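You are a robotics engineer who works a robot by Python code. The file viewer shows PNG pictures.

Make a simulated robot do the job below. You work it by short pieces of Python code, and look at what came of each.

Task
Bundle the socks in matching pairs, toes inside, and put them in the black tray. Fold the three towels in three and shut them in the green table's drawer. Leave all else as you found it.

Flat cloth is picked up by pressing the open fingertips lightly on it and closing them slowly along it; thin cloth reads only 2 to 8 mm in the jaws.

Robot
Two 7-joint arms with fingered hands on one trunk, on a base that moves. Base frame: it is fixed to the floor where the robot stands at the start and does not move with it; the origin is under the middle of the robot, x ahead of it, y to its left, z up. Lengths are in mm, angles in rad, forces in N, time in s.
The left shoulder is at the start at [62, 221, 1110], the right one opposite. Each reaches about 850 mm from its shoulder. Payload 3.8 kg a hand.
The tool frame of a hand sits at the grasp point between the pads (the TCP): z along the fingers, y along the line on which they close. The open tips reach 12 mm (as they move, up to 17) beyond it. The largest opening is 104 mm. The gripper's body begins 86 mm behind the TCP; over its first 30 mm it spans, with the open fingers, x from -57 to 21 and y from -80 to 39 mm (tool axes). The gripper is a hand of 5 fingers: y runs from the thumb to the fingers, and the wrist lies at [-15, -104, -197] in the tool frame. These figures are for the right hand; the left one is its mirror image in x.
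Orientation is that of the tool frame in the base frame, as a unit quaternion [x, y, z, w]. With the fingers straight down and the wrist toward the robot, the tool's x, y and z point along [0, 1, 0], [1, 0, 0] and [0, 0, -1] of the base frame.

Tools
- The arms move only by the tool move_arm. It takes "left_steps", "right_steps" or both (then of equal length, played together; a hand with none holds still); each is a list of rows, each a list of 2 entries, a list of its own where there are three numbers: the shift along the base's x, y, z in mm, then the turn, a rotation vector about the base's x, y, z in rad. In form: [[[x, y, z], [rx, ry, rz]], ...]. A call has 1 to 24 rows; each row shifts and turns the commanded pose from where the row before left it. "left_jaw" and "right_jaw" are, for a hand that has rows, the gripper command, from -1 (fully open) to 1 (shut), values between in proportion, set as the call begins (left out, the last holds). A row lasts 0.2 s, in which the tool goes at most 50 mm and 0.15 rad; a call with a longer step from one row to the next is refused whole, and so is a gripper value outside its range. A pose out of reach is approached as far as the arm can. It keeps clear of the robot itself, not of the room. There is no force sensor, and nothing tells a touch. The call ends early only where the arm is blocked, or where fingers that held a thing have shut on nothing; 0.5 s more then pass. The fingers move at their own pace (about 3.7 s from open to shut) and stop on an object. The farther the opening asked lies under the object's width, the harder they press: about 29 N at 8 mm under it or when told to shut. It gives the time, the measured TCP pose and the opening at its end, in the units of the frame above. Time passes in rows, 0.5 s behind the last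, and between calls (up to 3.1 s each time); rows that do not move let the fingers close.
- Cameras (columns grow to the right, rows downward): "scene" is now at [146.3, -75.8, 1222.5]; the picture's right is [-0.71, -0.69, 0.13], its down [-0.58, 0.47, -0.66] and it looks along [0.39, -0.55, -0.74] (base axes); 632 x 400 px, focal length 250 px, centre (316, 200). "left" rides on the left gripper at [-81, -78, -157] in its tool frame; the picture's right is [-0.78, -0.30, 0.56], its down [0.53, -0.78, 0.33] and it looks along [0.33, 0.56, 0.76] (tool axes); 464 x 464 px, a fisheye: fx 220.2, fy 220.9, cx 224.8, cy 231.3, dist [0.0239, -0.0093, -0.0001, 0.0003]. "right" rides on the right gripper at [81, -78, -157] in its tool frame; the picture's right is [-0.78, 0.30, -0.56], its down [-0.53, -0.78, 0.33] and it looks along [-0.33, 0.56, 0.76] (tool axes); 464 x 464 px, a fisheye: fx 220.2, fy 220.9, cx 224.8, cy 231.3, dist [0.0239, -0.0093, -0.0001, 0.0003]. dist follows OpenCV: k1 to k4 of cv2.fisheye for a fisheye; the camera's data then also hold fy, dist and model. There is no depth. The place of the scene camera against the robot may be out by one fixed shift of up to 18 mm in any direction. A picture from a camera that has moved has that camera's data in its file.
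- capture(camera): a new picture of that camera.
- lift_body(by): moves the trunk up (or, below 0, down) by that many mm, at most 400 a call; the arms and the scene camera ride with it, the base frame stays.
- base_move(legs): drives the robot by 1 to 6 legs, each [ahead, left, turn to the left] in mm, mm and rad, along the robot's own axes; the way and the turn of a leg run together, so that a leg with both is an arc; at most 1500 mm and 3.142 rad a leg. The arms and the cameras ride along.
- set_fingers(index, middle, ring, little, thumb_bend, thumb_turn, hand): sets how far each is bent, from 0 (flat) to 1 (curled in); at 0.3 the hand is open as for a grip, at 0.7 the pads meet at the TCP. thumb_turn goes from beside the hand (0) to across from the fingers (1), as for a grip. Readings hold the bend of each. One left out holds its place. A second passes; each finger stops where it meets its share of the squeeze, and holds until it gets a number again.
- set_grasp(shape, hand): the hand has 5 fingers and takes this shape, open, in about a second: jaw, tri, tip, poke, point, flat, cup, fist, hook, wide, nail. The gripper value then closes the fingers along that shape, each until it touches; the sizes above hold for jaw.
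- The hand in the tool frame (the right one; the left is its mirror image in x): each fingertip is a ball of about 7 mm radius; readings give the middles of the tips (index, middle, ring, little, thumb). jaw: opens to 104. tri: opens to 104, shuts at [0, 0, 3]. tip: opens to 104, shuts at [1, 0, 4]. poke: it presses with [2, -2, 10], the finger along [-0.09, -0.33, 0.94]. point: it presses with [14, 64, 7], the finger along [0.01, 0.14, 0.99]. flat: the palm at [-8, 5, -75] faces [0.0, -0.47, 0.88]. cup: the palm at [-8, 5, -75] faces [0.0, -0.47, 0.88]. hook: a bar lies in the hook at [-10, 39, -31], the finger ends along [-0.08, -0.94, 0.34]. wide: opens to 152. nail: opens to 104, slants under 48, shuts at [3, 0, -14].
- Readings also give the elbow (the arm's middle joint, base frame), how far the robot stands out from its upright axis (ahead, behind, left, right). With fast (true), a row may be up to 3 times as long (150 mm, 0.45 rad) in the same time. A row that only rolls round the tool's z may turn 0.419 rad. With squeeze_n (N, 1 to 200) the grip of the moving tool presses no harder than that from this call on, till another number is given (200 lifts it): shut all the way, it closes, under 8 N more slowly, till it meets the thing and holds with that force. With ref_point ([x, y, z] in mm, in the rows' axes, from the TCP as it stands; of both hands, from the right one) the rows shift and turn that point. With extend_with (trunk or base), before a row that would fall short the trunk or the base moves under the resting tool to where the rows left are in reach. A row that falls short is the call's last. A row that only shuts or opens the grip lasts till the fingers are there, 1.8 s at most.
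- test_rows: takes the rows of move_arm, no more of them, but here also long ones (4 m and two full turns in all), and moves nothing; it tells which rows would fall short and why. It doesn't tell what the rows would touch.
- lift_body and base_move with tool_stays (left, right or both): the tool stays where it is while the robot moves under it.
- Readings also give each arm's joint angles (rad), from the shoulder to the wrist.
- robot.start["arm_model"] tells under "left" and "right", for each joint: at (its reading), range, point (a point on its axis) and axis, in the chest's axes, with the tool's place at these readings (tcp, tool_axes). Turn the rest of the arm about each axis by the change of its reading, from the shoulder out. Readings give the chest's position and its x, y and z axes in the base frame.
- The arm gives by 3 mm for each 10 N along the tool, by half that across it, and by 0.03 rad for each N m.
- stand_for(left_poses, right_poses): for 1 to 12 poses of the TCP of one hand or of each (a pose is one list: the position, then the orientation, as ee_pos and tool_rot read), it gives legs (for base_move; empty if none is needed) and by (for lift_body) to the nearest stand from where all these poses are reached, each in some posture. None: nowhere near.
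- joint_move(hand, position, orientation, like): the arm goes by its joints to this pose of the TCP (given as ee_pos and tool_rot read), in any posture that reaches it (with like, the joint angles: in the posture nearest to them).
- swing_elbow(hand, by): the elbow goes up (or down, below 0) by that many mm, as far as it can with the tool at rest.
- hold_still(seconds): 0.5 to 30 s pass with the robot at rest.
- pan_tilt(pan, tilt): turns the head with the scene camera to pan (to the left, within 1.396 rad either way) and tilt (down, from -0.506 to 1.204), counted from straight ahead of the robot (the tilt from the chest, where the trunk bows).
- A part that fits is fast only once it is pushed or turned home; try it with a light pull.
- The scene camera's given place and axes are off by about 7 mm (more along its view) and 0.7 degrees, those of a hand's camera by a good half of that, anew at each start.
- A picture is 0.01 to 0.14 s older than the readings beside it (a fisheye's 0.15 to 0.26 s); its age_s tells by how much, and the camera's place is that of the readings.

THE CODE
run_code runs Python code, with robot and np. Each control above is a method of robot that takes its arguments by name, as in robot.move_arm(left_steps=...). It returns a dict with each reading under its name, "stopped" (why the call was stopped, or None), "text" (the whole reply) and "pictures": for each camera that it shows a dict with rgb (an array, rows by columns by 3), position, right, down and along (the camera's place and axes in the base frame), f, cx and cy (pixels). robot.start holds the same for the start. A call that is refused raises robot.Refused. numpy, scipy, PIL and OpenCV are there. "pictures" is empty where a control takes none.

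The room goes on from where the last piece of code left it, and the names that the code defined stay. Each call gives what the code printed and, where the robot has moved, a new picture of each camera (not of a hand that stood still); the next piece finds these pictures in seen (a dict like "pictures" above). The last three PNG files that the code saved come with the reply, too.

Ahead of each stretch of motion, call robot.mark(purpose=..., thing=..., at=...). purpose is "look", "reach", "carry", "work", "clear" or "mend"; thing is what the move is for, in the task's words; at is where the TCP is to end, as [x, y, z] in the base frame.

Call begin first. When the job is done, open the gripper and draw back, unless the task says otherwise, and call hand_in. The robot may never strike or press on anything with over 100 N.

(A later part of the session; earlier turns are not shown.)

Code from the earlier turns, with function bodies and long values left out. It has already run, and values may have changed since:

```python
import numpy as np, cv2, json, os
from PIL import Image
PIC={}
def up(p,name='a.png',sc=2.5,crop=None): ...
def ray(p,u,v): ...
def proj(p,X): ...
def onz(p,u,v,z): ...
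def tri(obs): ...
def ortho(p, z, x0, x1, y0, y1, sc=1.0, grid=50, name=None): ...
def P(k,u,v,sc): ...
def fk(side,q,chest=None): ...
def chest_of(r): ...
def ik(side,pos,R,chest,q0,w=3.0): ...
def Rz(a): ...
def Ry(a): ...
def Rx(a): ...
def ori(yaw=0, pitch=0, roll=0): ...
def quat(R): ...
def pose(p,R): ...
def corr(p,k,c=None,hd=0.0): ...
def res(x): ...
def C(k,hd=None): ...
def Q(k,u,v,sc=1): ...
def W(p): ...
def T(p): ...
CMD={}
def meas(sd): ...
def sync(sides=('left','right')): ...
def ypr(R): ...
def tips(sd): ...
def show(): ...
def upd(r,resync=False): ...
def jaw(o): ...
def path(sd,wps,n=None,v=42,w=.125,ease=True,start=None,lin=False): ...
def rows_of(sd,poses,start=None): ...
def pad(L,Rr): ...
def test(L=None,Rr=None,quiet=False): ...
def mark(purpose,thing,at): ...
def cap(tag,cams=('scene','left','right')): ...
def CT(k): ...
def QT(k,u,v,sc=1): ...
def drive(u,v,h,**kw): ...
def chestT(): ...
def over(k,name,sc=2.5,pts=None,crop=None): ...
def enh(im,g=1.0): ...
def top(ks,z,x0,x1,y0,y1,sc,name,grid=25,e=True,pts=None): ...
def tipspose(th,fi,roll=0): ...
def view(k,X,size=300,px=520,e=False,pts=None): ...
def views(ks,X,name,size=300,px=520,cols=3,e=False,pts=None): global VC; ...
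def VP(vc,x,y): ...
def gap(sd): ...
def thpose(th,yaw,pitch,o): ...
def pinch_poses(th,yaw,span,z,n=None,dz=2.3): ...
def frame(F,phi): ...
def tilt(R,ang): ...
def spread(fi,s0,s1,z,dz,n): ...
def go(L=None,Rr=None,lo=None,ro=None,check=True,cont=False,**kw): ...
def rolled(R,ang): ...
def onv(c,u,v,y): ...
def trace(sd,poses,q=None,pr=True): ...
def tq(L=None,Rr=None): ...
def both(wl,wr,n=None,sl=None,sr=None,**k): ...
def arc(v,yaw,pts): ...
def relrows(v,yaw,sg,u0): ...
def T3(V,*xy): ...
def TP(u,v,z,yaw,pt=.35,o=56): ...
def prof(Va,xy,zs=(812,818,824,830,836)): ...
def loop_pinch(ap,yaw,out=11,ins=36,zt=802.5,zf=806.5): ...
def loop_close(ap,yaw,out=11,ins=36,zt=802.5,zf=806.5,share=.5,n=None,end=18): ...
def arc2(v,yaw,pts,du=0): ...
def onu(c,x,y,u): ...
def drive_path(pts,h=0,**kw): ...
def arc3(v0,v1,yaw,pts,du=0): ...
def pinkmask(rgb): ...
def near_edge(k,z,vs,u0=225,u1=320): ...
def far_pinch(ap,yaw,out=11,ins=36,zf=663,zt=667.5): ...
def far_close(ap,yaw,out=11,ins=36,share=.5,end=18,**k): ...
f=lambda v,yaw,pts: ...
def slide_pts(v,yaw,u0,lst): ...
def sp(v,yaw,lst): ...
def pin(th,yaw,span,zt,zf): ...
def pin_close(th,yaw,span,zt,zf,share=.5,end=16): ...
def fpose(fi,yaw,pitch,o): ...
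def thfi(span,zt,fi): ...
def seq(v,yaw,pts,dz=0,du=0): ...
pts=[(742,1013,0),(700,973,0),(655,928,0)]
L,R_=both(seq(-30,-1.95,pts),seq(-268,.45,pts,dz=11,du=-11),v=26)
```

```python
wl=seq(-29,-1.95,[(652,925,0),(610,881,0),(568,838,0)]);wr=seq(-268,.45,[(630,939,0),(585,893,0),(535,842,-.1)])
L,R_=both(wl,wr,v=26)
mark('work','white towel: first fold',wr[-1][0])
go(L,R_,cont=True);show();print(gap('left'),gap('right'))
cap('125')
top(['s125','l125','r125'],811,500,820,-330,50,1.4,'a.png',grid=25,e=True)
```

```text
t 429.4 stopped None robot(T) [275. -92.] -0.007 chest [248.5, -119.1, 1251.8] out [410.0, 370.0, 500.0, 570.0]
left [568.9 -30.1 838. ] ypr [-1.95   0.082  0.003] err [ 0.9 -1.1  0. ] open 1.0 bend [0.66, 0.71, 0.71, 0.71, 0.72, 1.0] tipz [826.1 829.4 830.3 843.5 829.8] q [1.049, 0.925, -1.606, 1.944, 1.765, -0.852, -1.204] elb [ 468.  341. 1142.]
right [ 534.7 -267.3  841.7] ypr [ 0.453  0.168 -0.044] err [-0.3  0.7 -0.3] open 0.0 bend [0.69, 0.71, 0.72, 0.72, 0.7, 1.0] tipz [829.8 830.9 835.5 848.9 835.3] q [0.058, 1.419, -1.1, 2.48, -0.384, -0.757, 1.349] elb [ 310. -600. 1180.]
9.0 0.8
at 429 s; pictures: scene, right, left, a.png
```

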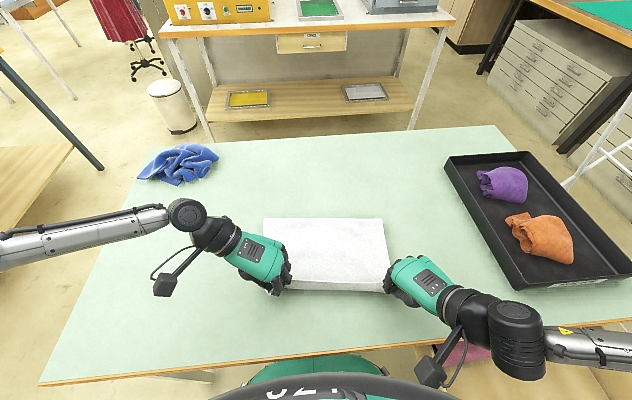

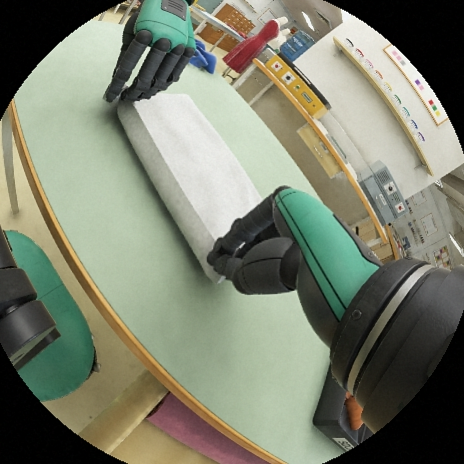

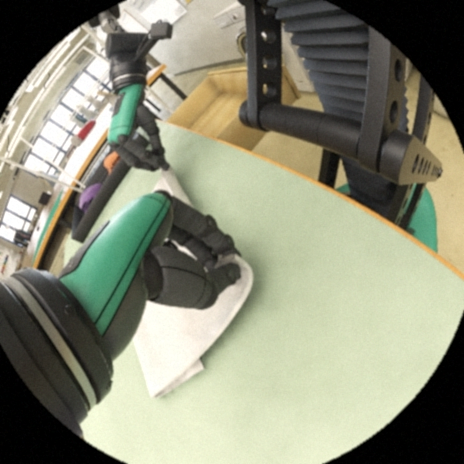

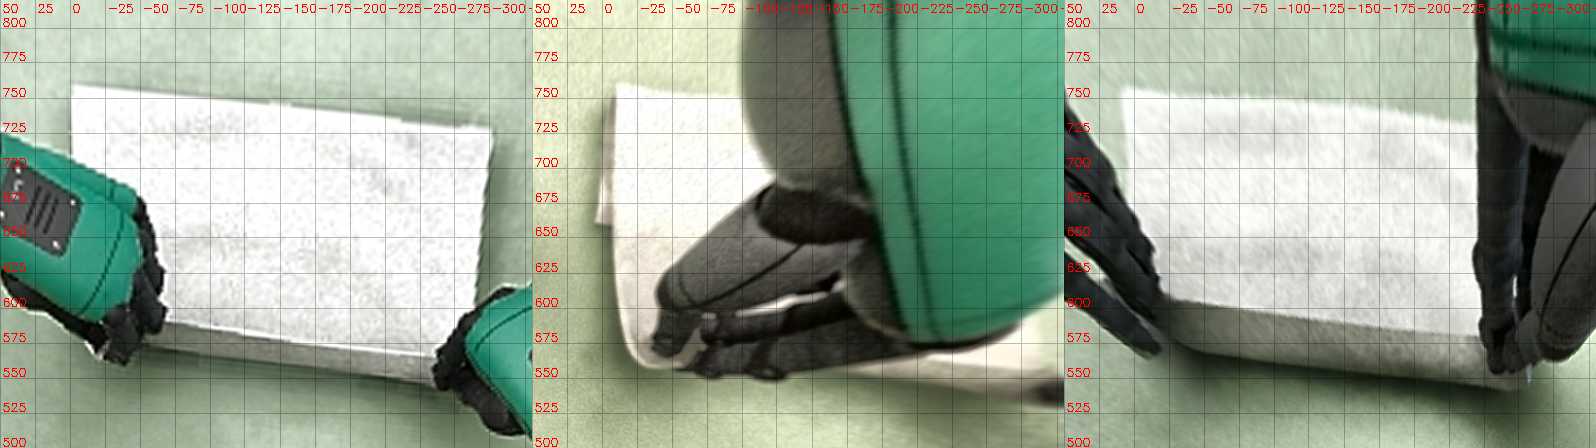

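```python
ph=-0.1
apl,apr=(753,-46),(731,-265)
KF=dict(zf=803,zt=806)
pl,Rl,o=far_pinch(apl,ph-.12,**KF);pr,Rr_,o=far_pinch(apr,ph+.12,**KF)
(p0,Ra),(p1,Rb)=CMD['left'],CMD['right']
L0=[(p0+[-i,i,0],Ra) for i in(1,2,4)];R0s=[(p1+[-i,-i*.5,0],Rb) for i in(1,2,4)]
for pm in(.3,.15,0,.45):
    L1,R1=both([(p0+[-4,8,30],None),((640,-30,875),ori(-1.15,pm,0)),(pl+[-10,0,45],ori(-.4,-.02,0)),(pl+[0,0,28],Rl)],[(p1+[-4,-4,30],None),((630,-267,875),ori(.25,.05,0)),(pr+[-10,0,45],Rr_),(pr+[0,0,28],Rr_)],sl=L0[-1],sr=R0s[-1],v=40,w=.14)
    if test(L0+L1,R0s+R1): print(pm);break
mark('reach','white towel: first crease',pr+[0,0,28])
go(L0+L1,R0s+R1,lo=o+1,ro=o,cont=True);show()
cap('126')
top(['s126','l126','r126'],811,500,820,-330,50,1.4,'a.png',grid=25,e=True,pts=list(tips('left'))+list(tips('right')))
V=views(['l126','r126'],[680,-150,810],'b.png',size=420,px=760,cols=2,e=True)
```

```text
test: {'right hand would fall short': 'row 5, 6 (row 5: joint 4 at its end (1 is at the shoulder); short by 13.0 mm and 0.0 rad; another posture of the arm reaches the last pose; with extend_with the robot looks for a place from which the rows are in reach)'}
test: {'right hand would fall short': 'row 5, 6 (row 5: joint 4 at its end (1 is at the shoulder); short by 14.0 mm and 0.0 rad; another posture of the arm reaches the last pose; with extend_with the robot looks for a place from which the rows are in reach)'}
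test: {'right hand would fall short': 'row 5, 6 (row 5: joint 4 at its end (1 is at the shoulder); short by 14.0 mm and 0.0 rad; another posture of the arm reaches the last pose; with extend_with the robot looks for a place from which the rows are in reach)'}
test: {'right hand would fall short': 'row 5, 6 (row 5: joint 4 at its end (1 is at the shoulder); short by 11.0 mm and 0.0 rad; another posture of the arm reaches the last pose; with extend_with the robot looks for a place from which the rows are in reach)'}
test: {'right hand would fall short': 'row 5, 6 (row 5: joint 4 at its end (1 is at the shoulder); short by 11.0 mm and 0.0 rad; another posture of the arm reaches the last pose; with extend_with the robot looks for a place from which the rows are in reach)'}
Traceback (most recent call last):
  File "code165", line 11, in <module>
    go(L0+L1,R0s+R1,lo=o+1,ro=o,cont=True);show()
    ~~^^^^^^^^^^^^^^^^^^^^^^^^^^^^^^^^^^^^
  File "code73", line 5, in go
    test(L,Rr);raise RuntimeError('not reachable')
               ^^^^^^^^^^^^^^^^^^^^^^^^^^^^^^^^^^^
RuntimeError: not reachable
at 429 s; pictures: scene
```

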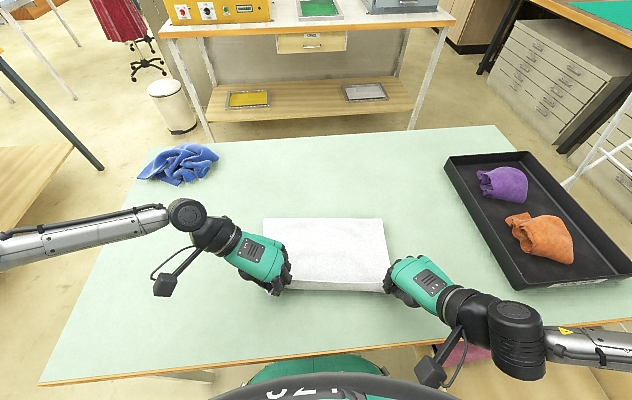

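```python
for pm in(.3,.15,0,.45):
    L1,R1=both([(p0+[-4,8,30],None),((640,-30,875),ori(-1.15,pm,0)),(pl+[-10,0,45],ori(-.4,-.02,0)),(pl+[0,0,28],Rl)],[(p1+[6,-4,24],ori(.42,.0,0.03)),((630,-267,872),ori(.25,-.03,0)),(pr+[-10,0,45],Rr_),(pr+[0,0,28],Rr_)],sl=L0[-1],sr=R0s[-1],v=40,w=.14)
    if test(L0+L1,R0s+R1): print(pm);break
mark('reach','white towel: first crease',pr+[0,0,28])
go(L0+L1,R0s+R1,lo=o+1,ro=o,cont=True);show()
cap('126')
top(['s126','l126','r126'],811,500,820,-330,50,1.4,'a.png',grid=25,e=True,pts=list(tips('left'))+list(tips('right')))
V=views(['l126','r126'],[680,-150,810],'b.png',size=420,px=760,cols=2,e=True)
```

```text
test: {'right hand would fall short': 'row 5, 6 (row 5: joint 4 at its end (1 is at the shoulder); short by 5.0 mm and 0.017 rad; another posture of the arm reaches the last pose; with extend_with the robot looks for a place from which the rows are in reach)'}
test: {'right hand would fall short': 'row 5, 6 (row 5: joint 4 at its end (1 is at the shoulder); short by 6.0 mm and 0.035 rad; another posture of the arm reaches the last pose; with extend_with the robot looks for a place from which the rows are in reach)'}
test: {'right hand would fall short': 'row 5, 6 (row 5: joint 4 at its end (1 is at the shoulder); short by 6.0 mm and 0.035 rad; another posture of the arm reaches the last pose; with extend_with the robot looks for a place from which the rows are in reach)'}
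test: {'right hand would fall short': 'row 5, 6 (row 5: joint 4 at its end (1 is at the shoulder); short by 4.0 mm and 0.017 rad; another posture of the arm reaches the last pose; with extend_with the robot looks for a place from which the rows are in reach)'}
test: {'right hand would fall short': 'row 5, 6 (row 5: joint 4 at its end (1 is at the shoulder); short by 4.0 mm and 0.017 rad; another posture of the arm reaches the last pose; with extend_with the robot looks for a place from which the rows are in reach)'}
Traceback (most recent call last):
  File "code166", line 5, in <module>
    go(L0+L1,R0s+R1,lo=o+1,ro=o,cont=True);show()
    ~~^^^^^^^^^^^^^^^^^^^^^^^^^^^^^^^^^^^^
  File "code73", line 5, in go
    test(L,Rr);raise RuntimeError('not reachable')
               ^^^^^^^^^^^^^^^^^^^^^^^^^^^^^^^^^^^
RuntimeError: not reachable
at 429 s; pictures: scene
```

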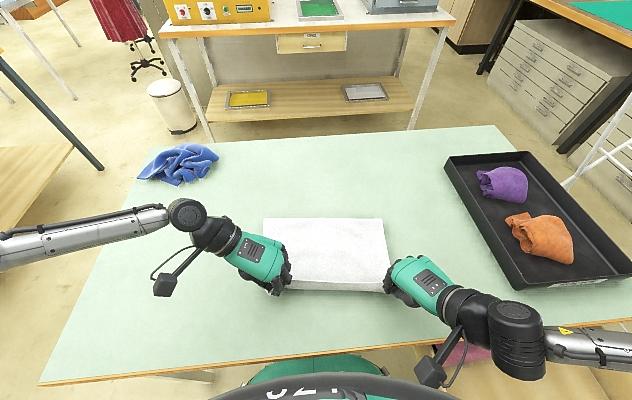

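```python
show()
cap('126')
top(['s126'],803,440,860,-420,120,1.6,'a.png',grid=25)
Image.fromarray(np.hstack([PIC['l126']['rgb'],PIC['r126']['rgb']])).resize((1392,696)).save('b.png')
print([ (p.round(0),ypr(R).round(2)) for p,R in L0]);print([ (p.round(0),ypr(R).round(2)) for p,R in R0s])
print(p0,p1,pl,ypr(Rl),pr,ypr(Rr_),o)
```

```text
t 429.4 stopped None robot(T) [275. -92.] -0.007 chest [248.5, -119.1, 1251.8] out [410.0, 370.0, 500.0, 570.0]
left [568.9 -30.1 838. ] ypr [-1.95   0.082  0.003] err [ 0.9 -1.1  0. ] open 1.0 bend [0.66, 0.71, 0.71, 0.71, 0.72, 1.0] tipz [826.1 829.4 830.3 843.5 829.8] q [1.049, 0.925, -1.606, 1.944, 1.765, -0.852, -1.204] elb [ 468.  341. 1142.]
right [ 534.7 -267.3  841.7] ypr [ 0.453  0.168 -0.044] err [-0.3  0.7 -0.3] open 0.0 bend [0.69, 0.71, 0.72, 0.72, 0.7, 1.0] tipz [829.8 830.9 835.5 848.9 835.3] q [0.058, 1.419, -1.1, 2.48, -0.384, -0.757, 1.349] elb [ 310. -600. 1180.]
[(array([567., -28., 838.]), array([-1.95,  0.08,  0.  ])), (array([566., -27., 838.]), array([-1.95,  0.08,  0.  ])), (array([564., -25., 838.]), array([-1.95,  0.08,  0.  ]))]
[(array([ 534., -268.,  842.]), array([ 0.46,  0.17, -0.04])), (array([ 533., -269.,  842.]), array([ 0.46,  0.17, -0.04])), (array([ 531., -270.,  842.]), array([ 0.46,  0.17, -0.04]))]
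[568. -29. 838.] [ 535. -268.  842.] [741.01885875 -43.32078412 814.99289179] [-0.22       -0.06374331  0.        ] [ 718.72540587 -265.24552462  814.99289179] [ 2.00000000e-02 -6.37433125e-02 -1.73472348e-18] 33.095647357266394
at 429 s; pictures: a.png, b.png
```

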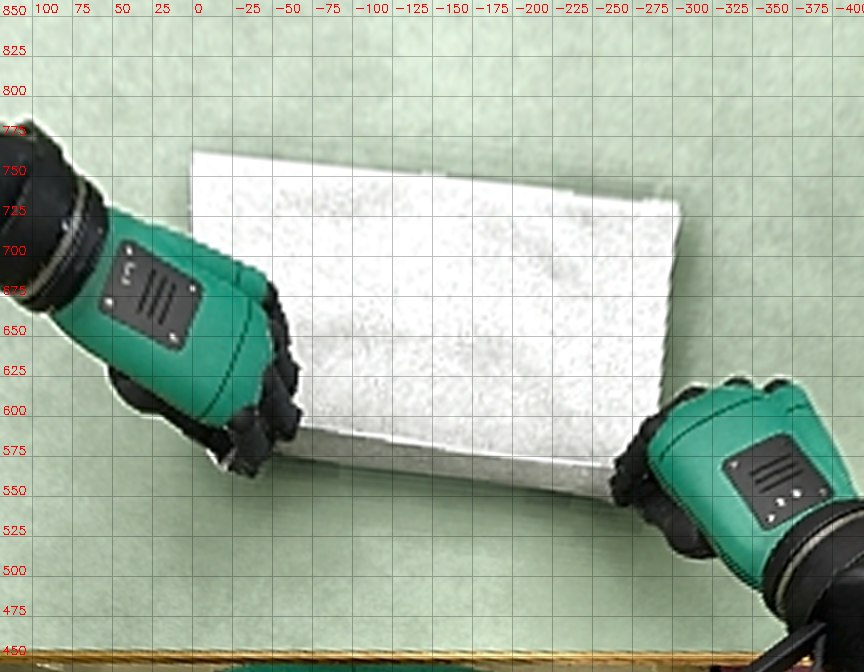

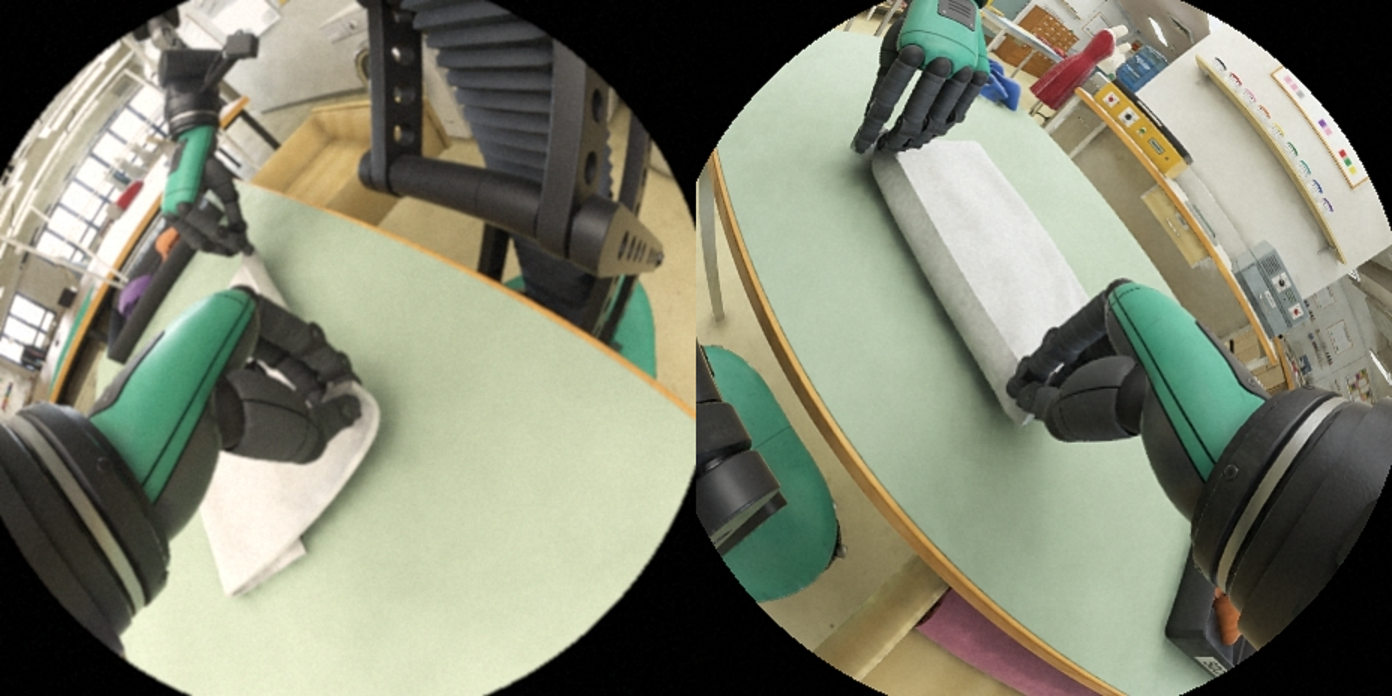

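```python
pL,RL=CMD['left'];pR,RR=CMD['right']
L0=[(pL+np.array([-1.5,1.2,.5])*k,RL) for k in (1,2,3,4)]
R0s=[(pR+np.array([0,-.4,0])*k,ori(.455,.17-.012*k,-.04)) for k in (1,2,3,4)]
up=np.array([0,0,28.])
best=None
for pm in (.3,.35,.25):
  for dx in (18,25,32):
    wl=[(pL+[-4,8,28],ori(-1.85,.12,0)),((650,-32,880),ori(-1.15,pm,0)),(pl+[-14,0,42],ori(-.4,.05,0)),(pl+up,Rl)]
    wr=[(pR+[dx,-4,22],ori(.42,-.03,-.03)),((635,-268,872),ori(.22,-.03,0)),(pr+[-14,0,42],ori(.06,-.05,0)),(pr+up,Rr_)]
    L1,R1=both(wl,wr,sl=L0[-1],sr=R0s[-1])
    t=tq(L0+L1,R0s+R1);bad={k:v for k,v in t.items() if 'short' in k or 'block' in k}
    print(pm,dx,len(L1),bad)
    if not bad and best is None: best=(L1,R1)
```

```text
0.3 18 17 {'right hand would fall short': 'row 7 (row 7: joint 4 at its end (1 is at the shoulder); short by 8.0 mm and 0.035 rad; another posture of the arm reaches the last pose; with extend_with the robot looks for a place from which the rows are in reach)'}
0.3 25 17 {}
0.3 32 17 {}
0.35 18 17 {'right hand would fall short': 'row 7 (row 7: joint 4 at its end (1 is at the shoulder); short by 8.0 mm and 0.035 rad; another posture of the arm reaches the last pose; with extend_with the robot looks for a place from which the rows are in reach)'}
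0.35 25 17 {}
0.35 32 17 {}
0.25 18 16 {'right hand would fall short': 'row 7 (row 7: joint 4 at its end (1 is at the shoulder); short by 8.0 mm and 0.035 rad; another posture of the arm reaches the last pose; with extend_with the robot looks for a place from which the rows are in reach)'}
0.25 25 16 {}
0.25 32 16 {}
at 429 s; pictures: scene
```

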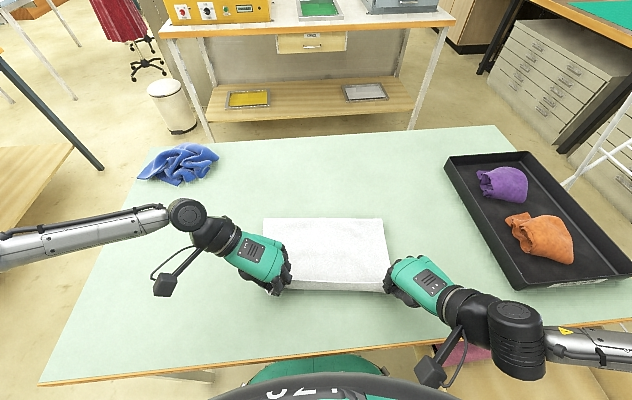

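```python
L1,R1=best
mark('reach','white towel',pr+up)
go(L0+L1,R0s+R1,lo=o,ro=o)
show();cap('127')
top(['s127'],803,440,860,-420,120,1.6,'a.png',grid=25)
Image.fromarray(np.hstack([PIC['l127']['rgb'],PIC['r127']['rgb']])).resize((1392,696)).save('b.png')
```

```text
t 434.1 stopped None robot(T) [275. -92.] -0.007 chest [248.7, -119.3, 1252.0] out [530.0, 370.0, 440.0, 510.0]
left [742.1 -44.3 842.9] ypr [-0.219 -0.066 -0.002] err [ 1.1 -1.  -0.1] open 33.4 bend [0.57, 0.57, 0.57, 0.57, 0.57, 1.0] tipz [830.  830.  834.7 846.8 834.3] q [0.792, 0.606, -1.215, 1.805, 0.429, -1.196, 0.958] elb [ 482.  269. 1069.]
right [ 719.7 -265.4  842.7] ypr [ 0.023 -0.059  0.001] err [ 1.  -0.2 -0.3] open 32.6 bend [0.57, 0.57, 0.58, 0.57, 0.57, 1.0] tipz [830.2 830.5 833.7 845.9 834. ] q [0.536, 0.88, -0.962, 1.986, 0.403, -1.178, 0.99] elb [ 407. -525. 1077.]
at 434 s; pictures: scene, right, left, a.png, b.png
```

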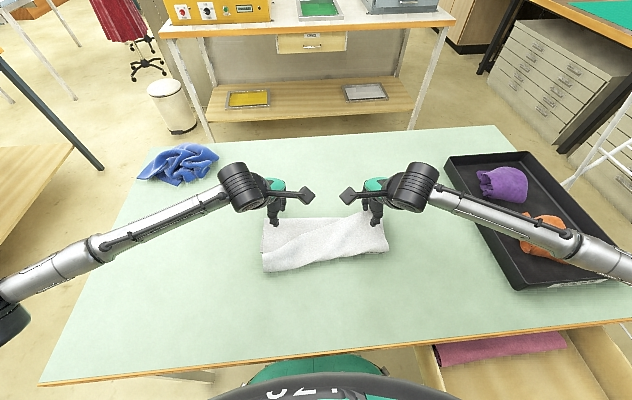

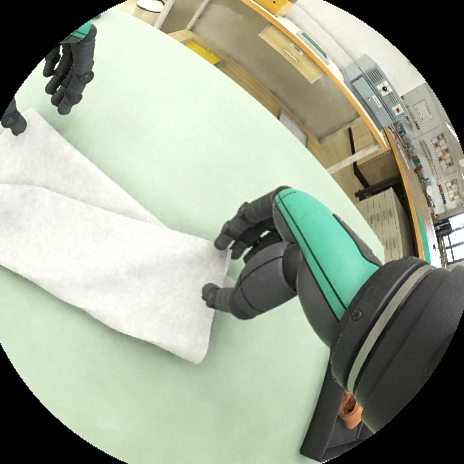

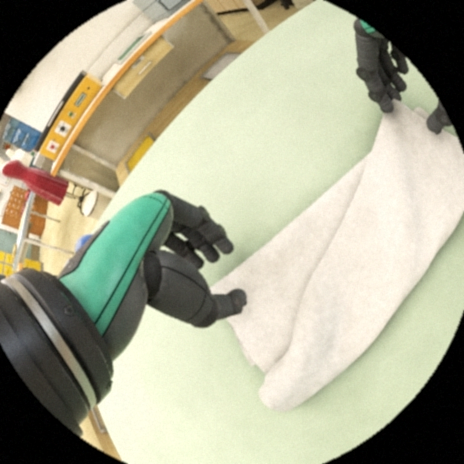

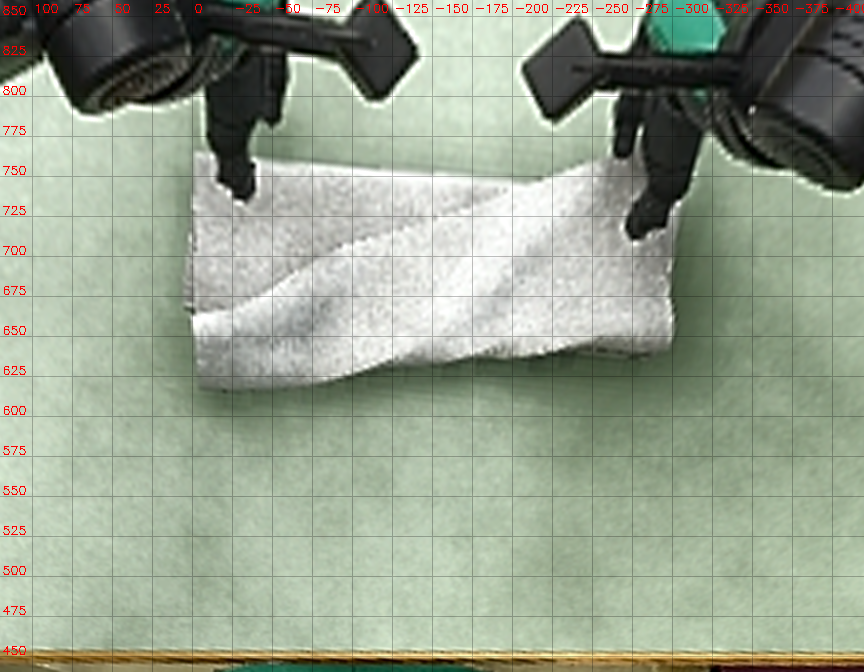

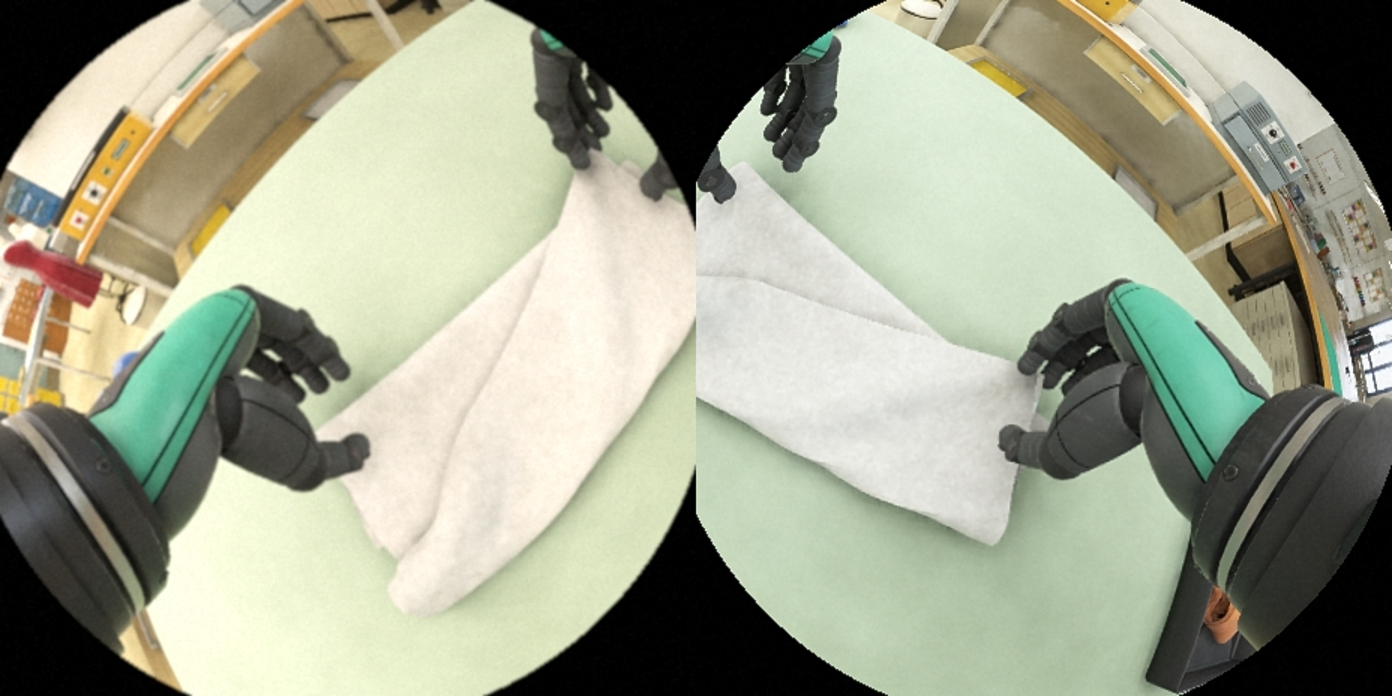

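```python
print(tips('right').round(1))
V=views(['s127','l127','r127'],(738,-262,835),'a.png',size=130,px=520,e=True,pts=list(tips('right')))
V2=views(['s127','l127','r127'],(738,-262,835),'b.png',size=130,px=520,e=False)
```

```text
[[ 743.6 -258.8  837.2]
 [ 743.8 -276.1  837.5]
 [ 744.4 -292.8  840.7]
 [ 747.2 -307.   852.9]
 [ 694.8 -265.5  841. ]]
at 434 s; pictures: a.png, b.png
```

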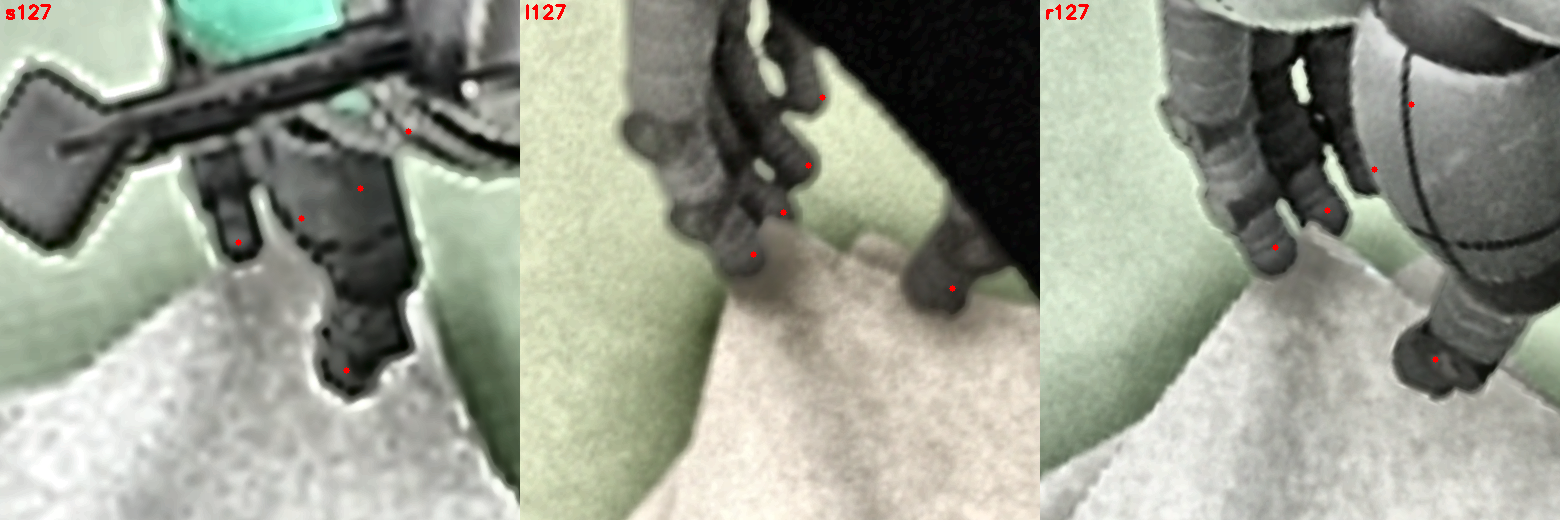

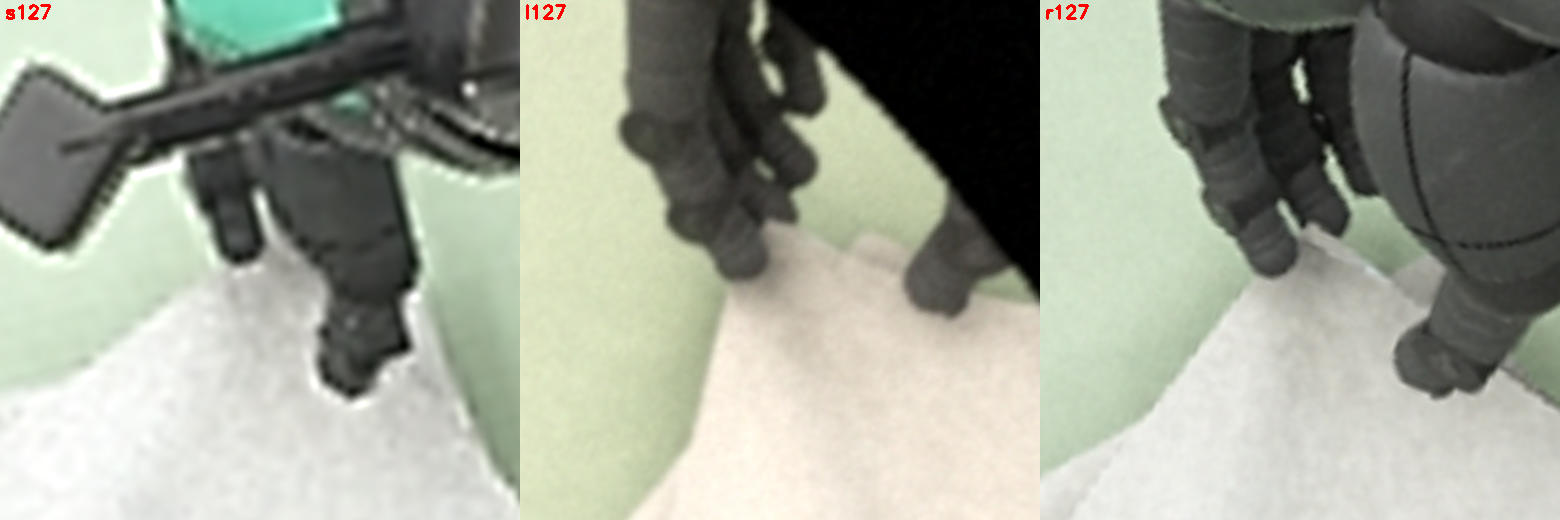

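```python
wr=[((690,-266,872),ori(.04,-.06,0)),((635,-268,886),ori(.1,-.06,0)),((572,-270,868),ori(.2,-.06,0))]
Rr=path('right',wr)
print(len(Rr),tq(None,Rr)['text'][:300])
mark('mend','white towel',wr[-1][0])
go(None,Rr)
r=upd(robot.set_fingers(index=.3,hand='right'))
show();cap('128')
top(['s128'],803,440,860,-420,120,1.6,'a.png',grid=25)
Image.fromarray(np.hstack([PIC['l128']['rgb'],PIC['r128']['rgb']])).resize((1392,696)).save('b.png')
```

```text
6 every row is in reach
right fingertips at the last pose, as now bent (base frame): [[566.0, -317.0, 862.0], [566.0, -334.0, 863.0], [569.0, -350.0, 867.0], [573.0, -364.0, 878.0], [518.0, -328.0, 866.0]]
t 437.3 stopped None robot(T) [275. -92.] -0.007 chest [248.5, -119.3, 1252.2] out [530.0, 370.0, 440.0, 560.0]
left [741.8 -44.6 843. ] ypr [-0.222 -0.063 -0.002] err [ 0.8 -1.3  0. ] open 33.4 bend [0.57, 0.57, 0.57, 0.57, 0.57, 1.0] tipz [830.1 830.2 834.9 847.  834.3] q [0.792, 0.607, -1.215, 1.805, 0.429, -1.192, 0.958] elb [ 482.  269. 1069.]
right [ 572.  -270.3  867.9] ypr [ 0.196 -0.064  0.002] err [-0.  -0.3 -0.1] open 59.8 bend [0.37, 0.58, 0.58, 0.57, 0.57, 1.0] tipz [852.8 856.3 858.7 871.  859.3] q [0.297, 1.274, -1.0, 2.48, 0.269, -1.098, 1.14] elb [ 338. -587. 1149.]
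at 437 s; pictures: scene, right, a.png, b.png
```

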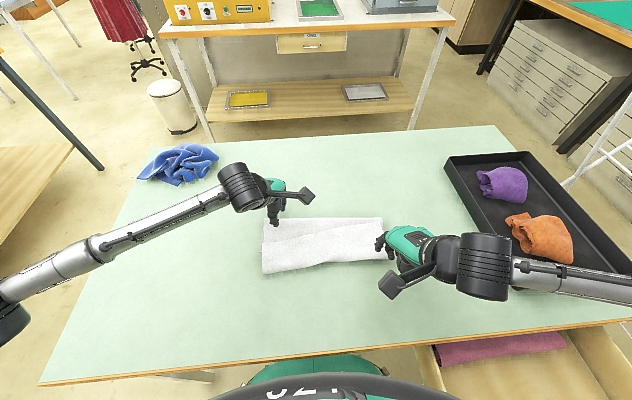

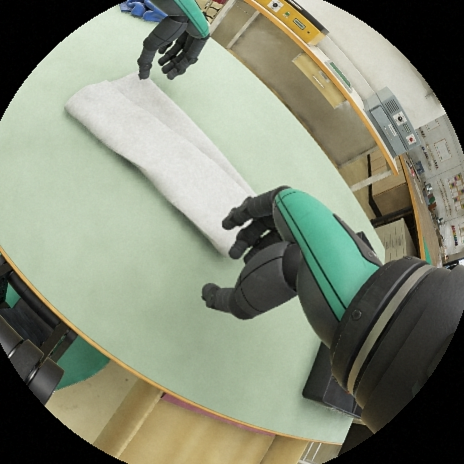

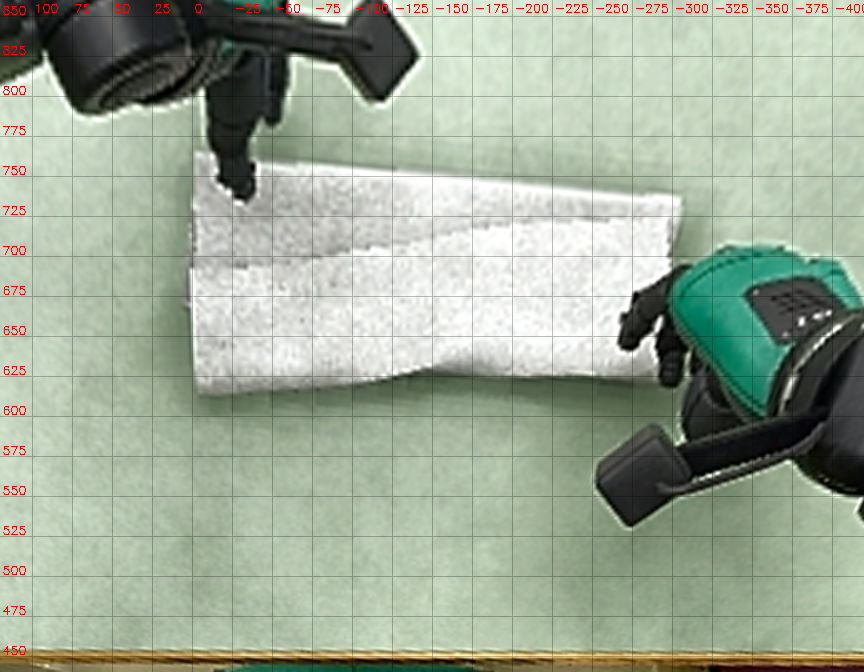

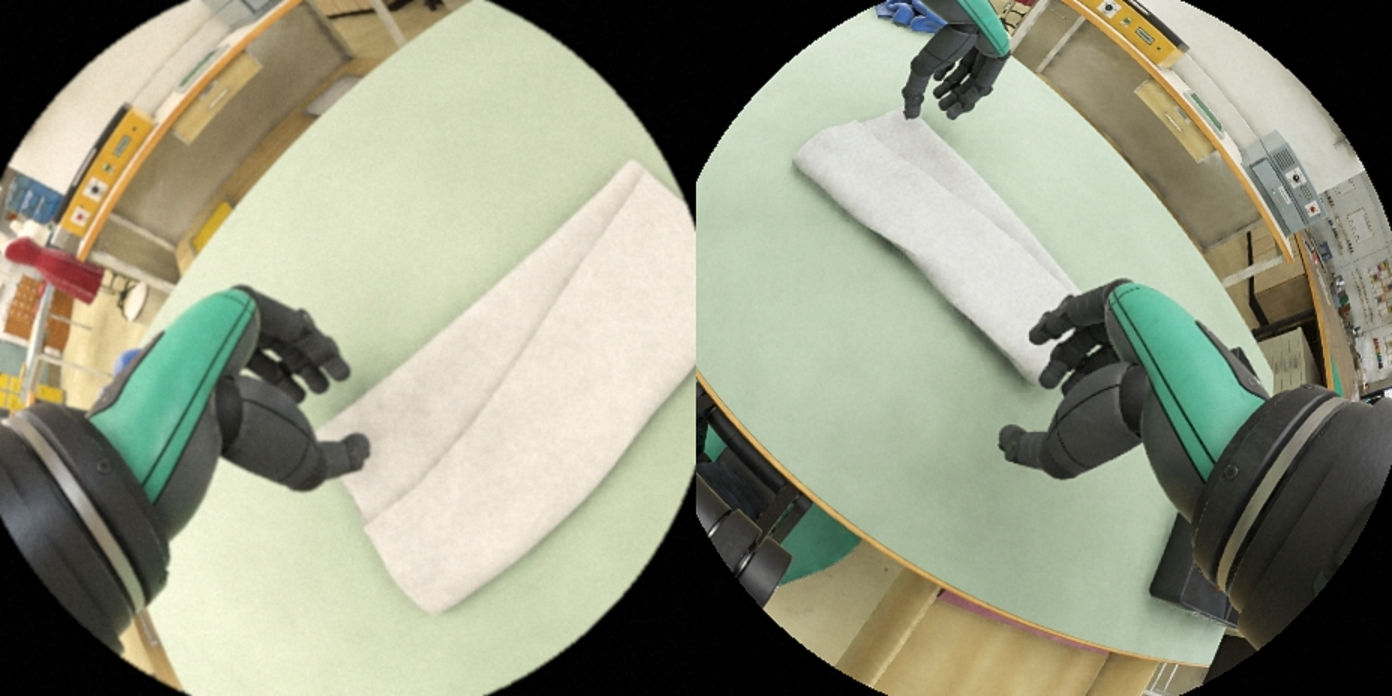

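```python
V=views(['s128','l128','r128'],(715,-275,812),'a.png',size=170,px=520,e=True)
top(['s128','l128'],812,600,790,-330,30,2.2,'b.png',grid=20)
```

```text
at 437 s; pictures: a.png, b.png
```

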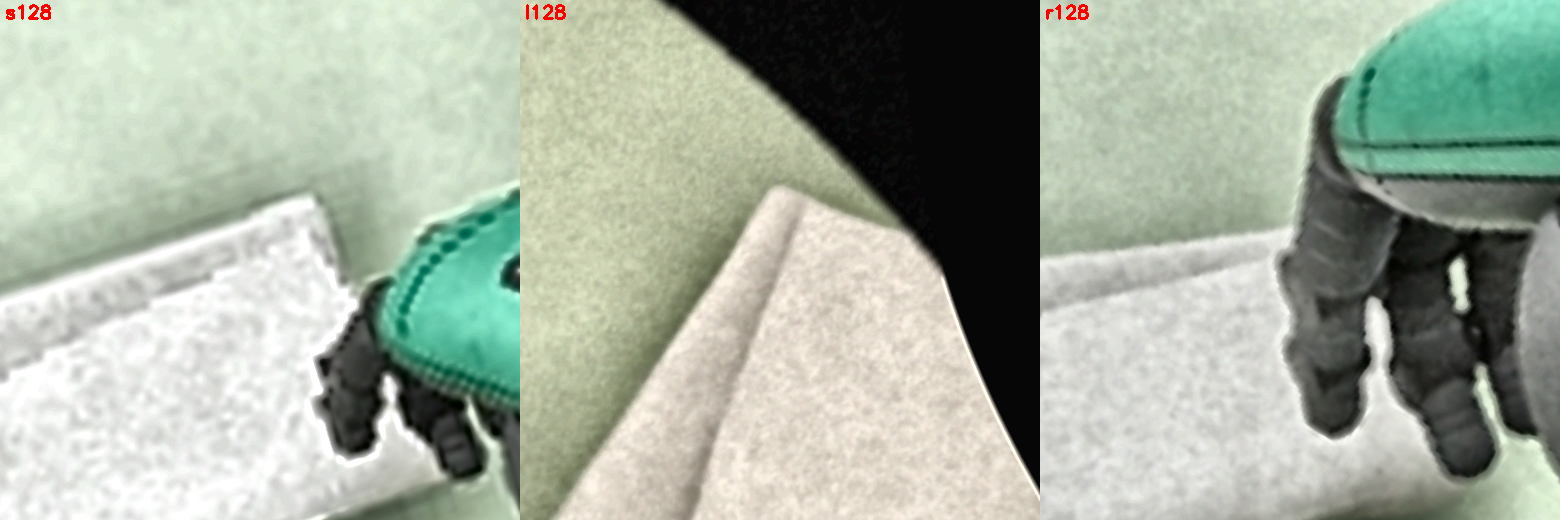

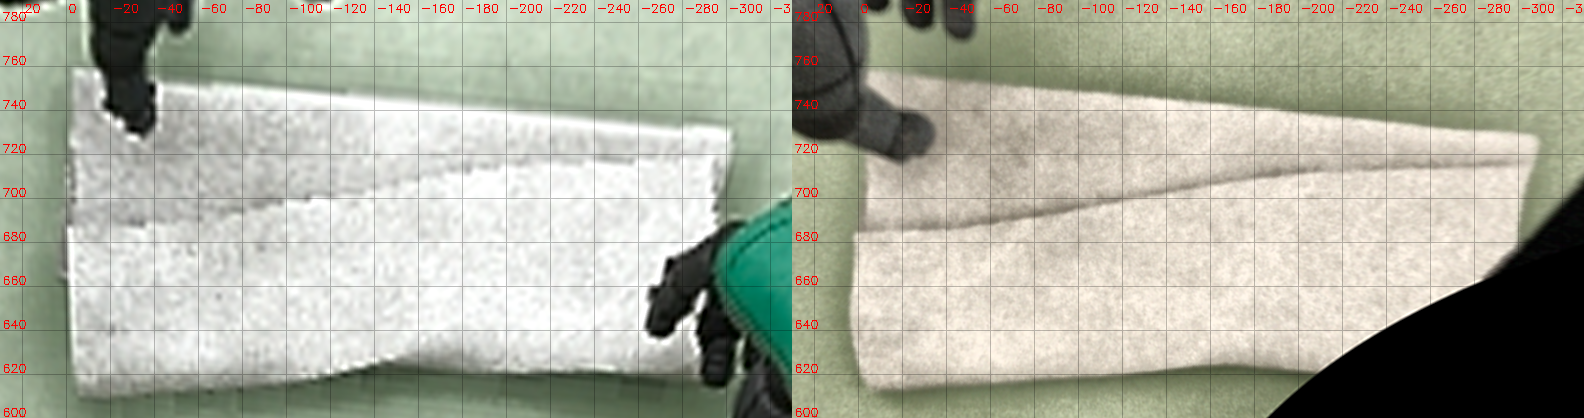

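```python
yw=.02
wr=[TP(640,-268,858,.1,.1,33),TP(700,-267,836,yw,.4,33),TP(708,-267,818,yw,.45,33)]
R1=path('right',wr)
R2=[TP(707,-267,812,yw,.45,33),TP(705,-267,809.3,yw,.45,33)]+[TP(705-52*s,-267+3*s,809-.7*s,yw,.45,33) for s in (.12,.32,.55,.78,.94,1)]
R3=path('right',[TP(652,-264,822,yw,.4,33),TP(670,-265,840,yw,.15,33),(pr+up,Rr_)],start=R2[-1])
print(len(R1),len(R2),len(R3),tq(None,R1+R2+R3)['text'][:200])
mark('mend','white towel',pr+up)
go(None,R1+R2+R3,ro=o)
show();cap('129')
top(['s129','l129'],812,560,790,-330,30,2.2,'b.png',grid=20)
```

```text
7 8 6 every row is in reach
right fingertips at the last pose, as now bent (base frame): [[739.0, -333.0, 835.0], [711.0, -349.0, 839.0], [711.0, -364.0, 842.0], [713.0, -379.0, 853.0], [664.0, -333.0, 842.
t 442.1 stopped None robot(T) [275. -92.] -0.007 chest [248.4, -119.3, 1251.7] out [530.0, 370.0, 440.0, 510.0]
left [741.7 -44.6 843.1] ypr [-0.222 -0.063 -0.002] err [ 0.7 -1.3  0.1] open 33.4 bend [0.57, 0.57, 0.57, 0.57, 0.57, 1.0] tipz [830.2 830.3 835.  847.1 834.4] q [0.792, 0.607, -1.215, 1.806, 0.429, -1.194, 0.958] elb [ 482.  269. 1069.]
right [ 719.4 -264.6  843.3] ypr [ 0.017 -0.061 -0.001] err [0.7 0.6 0.3] open 34.8 bend [0.58, 0.57, 0.58, 0.57, 0.56, 1.0] tipz [831.1 831.2 834.3 846.5 834.6] q [0.511, 0.864, -0.93, 1.988, 0.398, -1.192, 0.974] elb [ 405. -522. 1072.]
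at 442 s; pictures: scene, right, b.png
```

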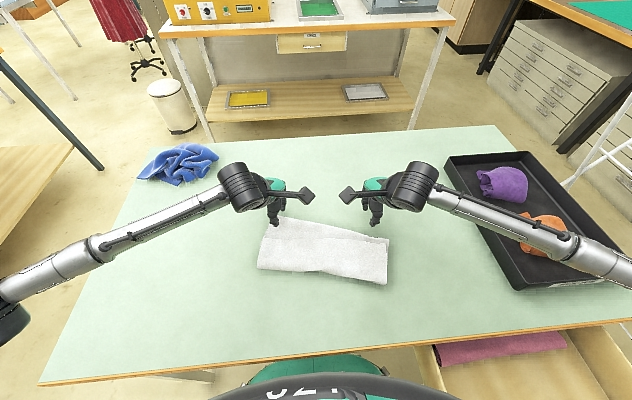

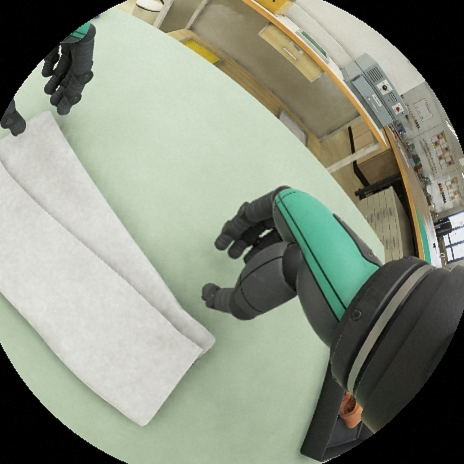

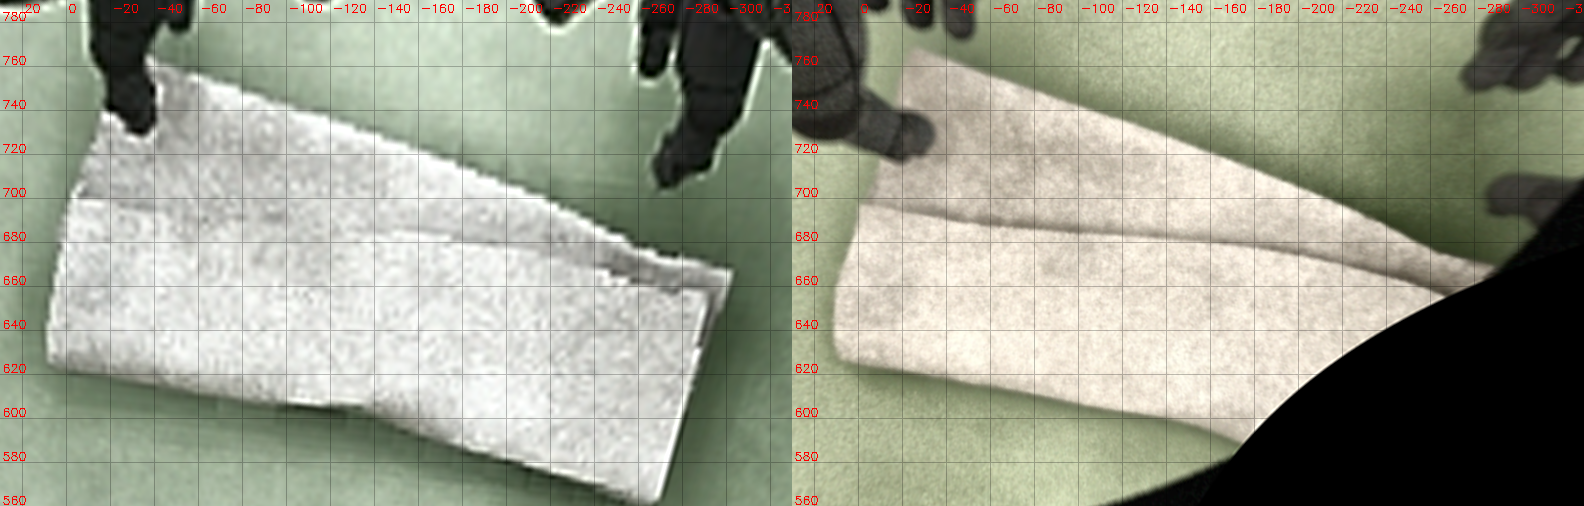

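```python
yw=-.28;d=np.array([np.cos(yw),np.sin(yw),0]);a=np.array([678.,-257,0])
F=a-5*d
def pp(span,zt=808.6,zf=805.5,dz=0): 
    p,R,oo=tipspose(F-span*d+[0,0,zt+dz],F+[0,0,zf+dz]);return p,R
A0=pp(21)
R1=path('right',[(A0[0]+[8,-1,22],ori(-.22,-.12,0)),(A0[0]+[0,0,10],A0[1])],n=5)+[pp(21,dz=4),pp(21,dz=1),pp(21)]
R2=[pp(21+42*i/8,zt=808.6-.6*i/8) for i in range(1,9)]
print(tq(None,R1+R2)['text'][:100])
mark('mend','white towel',R2[-1][0])
go(None,R1,ro=7)
print(tips('right').round(1))
cap('130')
V=views(['s130','l130','r130'],(665,-262,812),'a.png',size=130,px=520,e=True)
```

```text
every row is in reach
right fingertips at the last pose, as now bent (base frame): [[639.0, -312.0, 
[[ 671.6 -247.5  814.7]
 [ 666.  -263.9  814.1]
 [ 660.4 -279.2  818.3]
 [ 660.1 -294.7  829.8]
 [ 658.8 -251.1  818.6]]
at 444 s; pictures: scene, right, a.png
```

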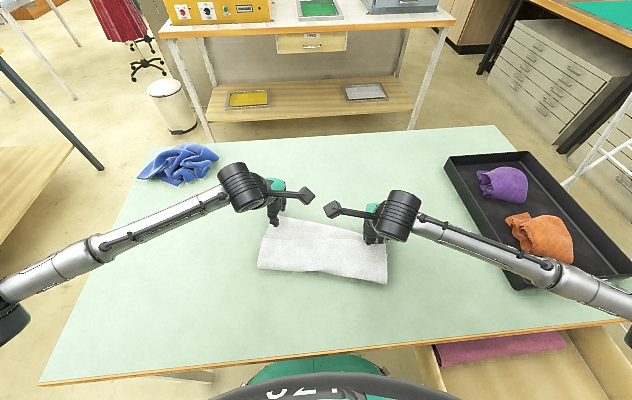

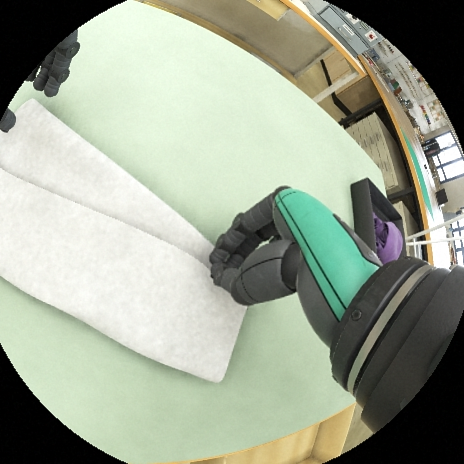

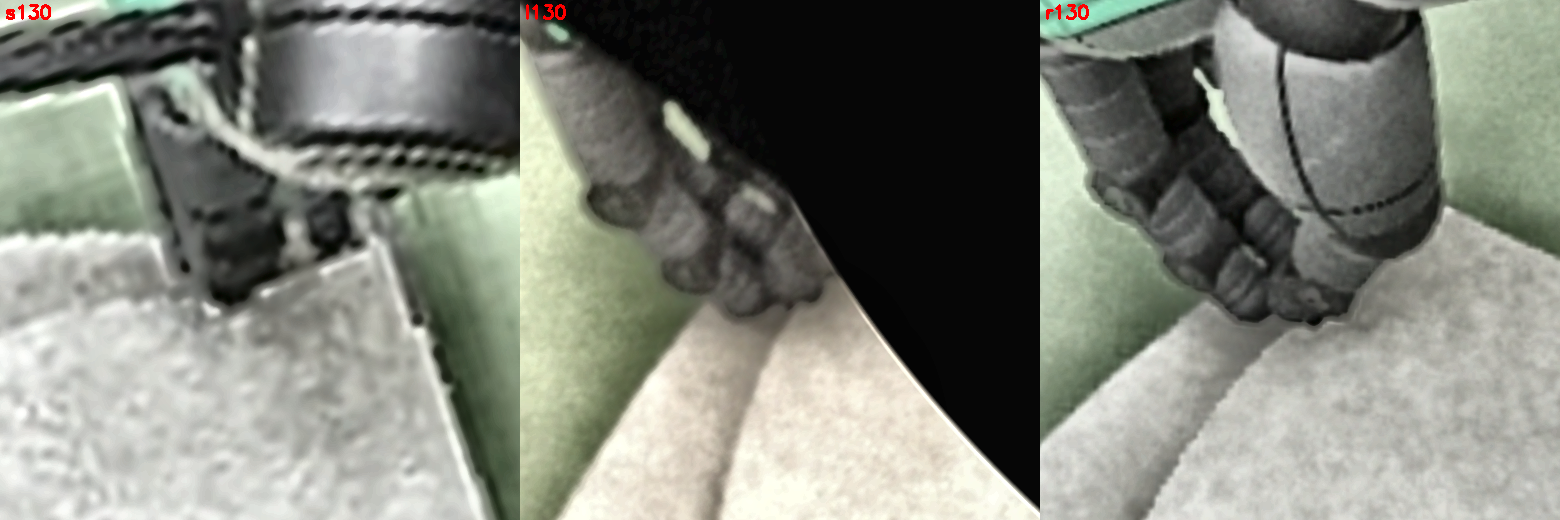

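```python
F=np.array([670.,-254.7,0])
R2=[pp(15,zt=808,zf=805.3)]+[pp(15+45*i/8,zt=808.2,zf=805.3) for i in range(1,9)]
go(None,R2,ro=46)
print(tips('right').round(1))
cap('131')
V=views(['s131','l131','r131'],(650,-255,812),'a.png',size=160,px=520,e=True)
top(['s131','l131'],812,540,790,-330,30,2.2,'b.png',grid=20)
```

```text
[[ 661.7 -245.5  812.9]
 [ 658.3 -262.   815. ]
 [ 650.2 -277.2  815.9]
 [ 648.  -292.1  830.3]
 [ 629.1 -241.6  816.8]]
at 447 s; pictures: scene, right, a.png, b.png
```

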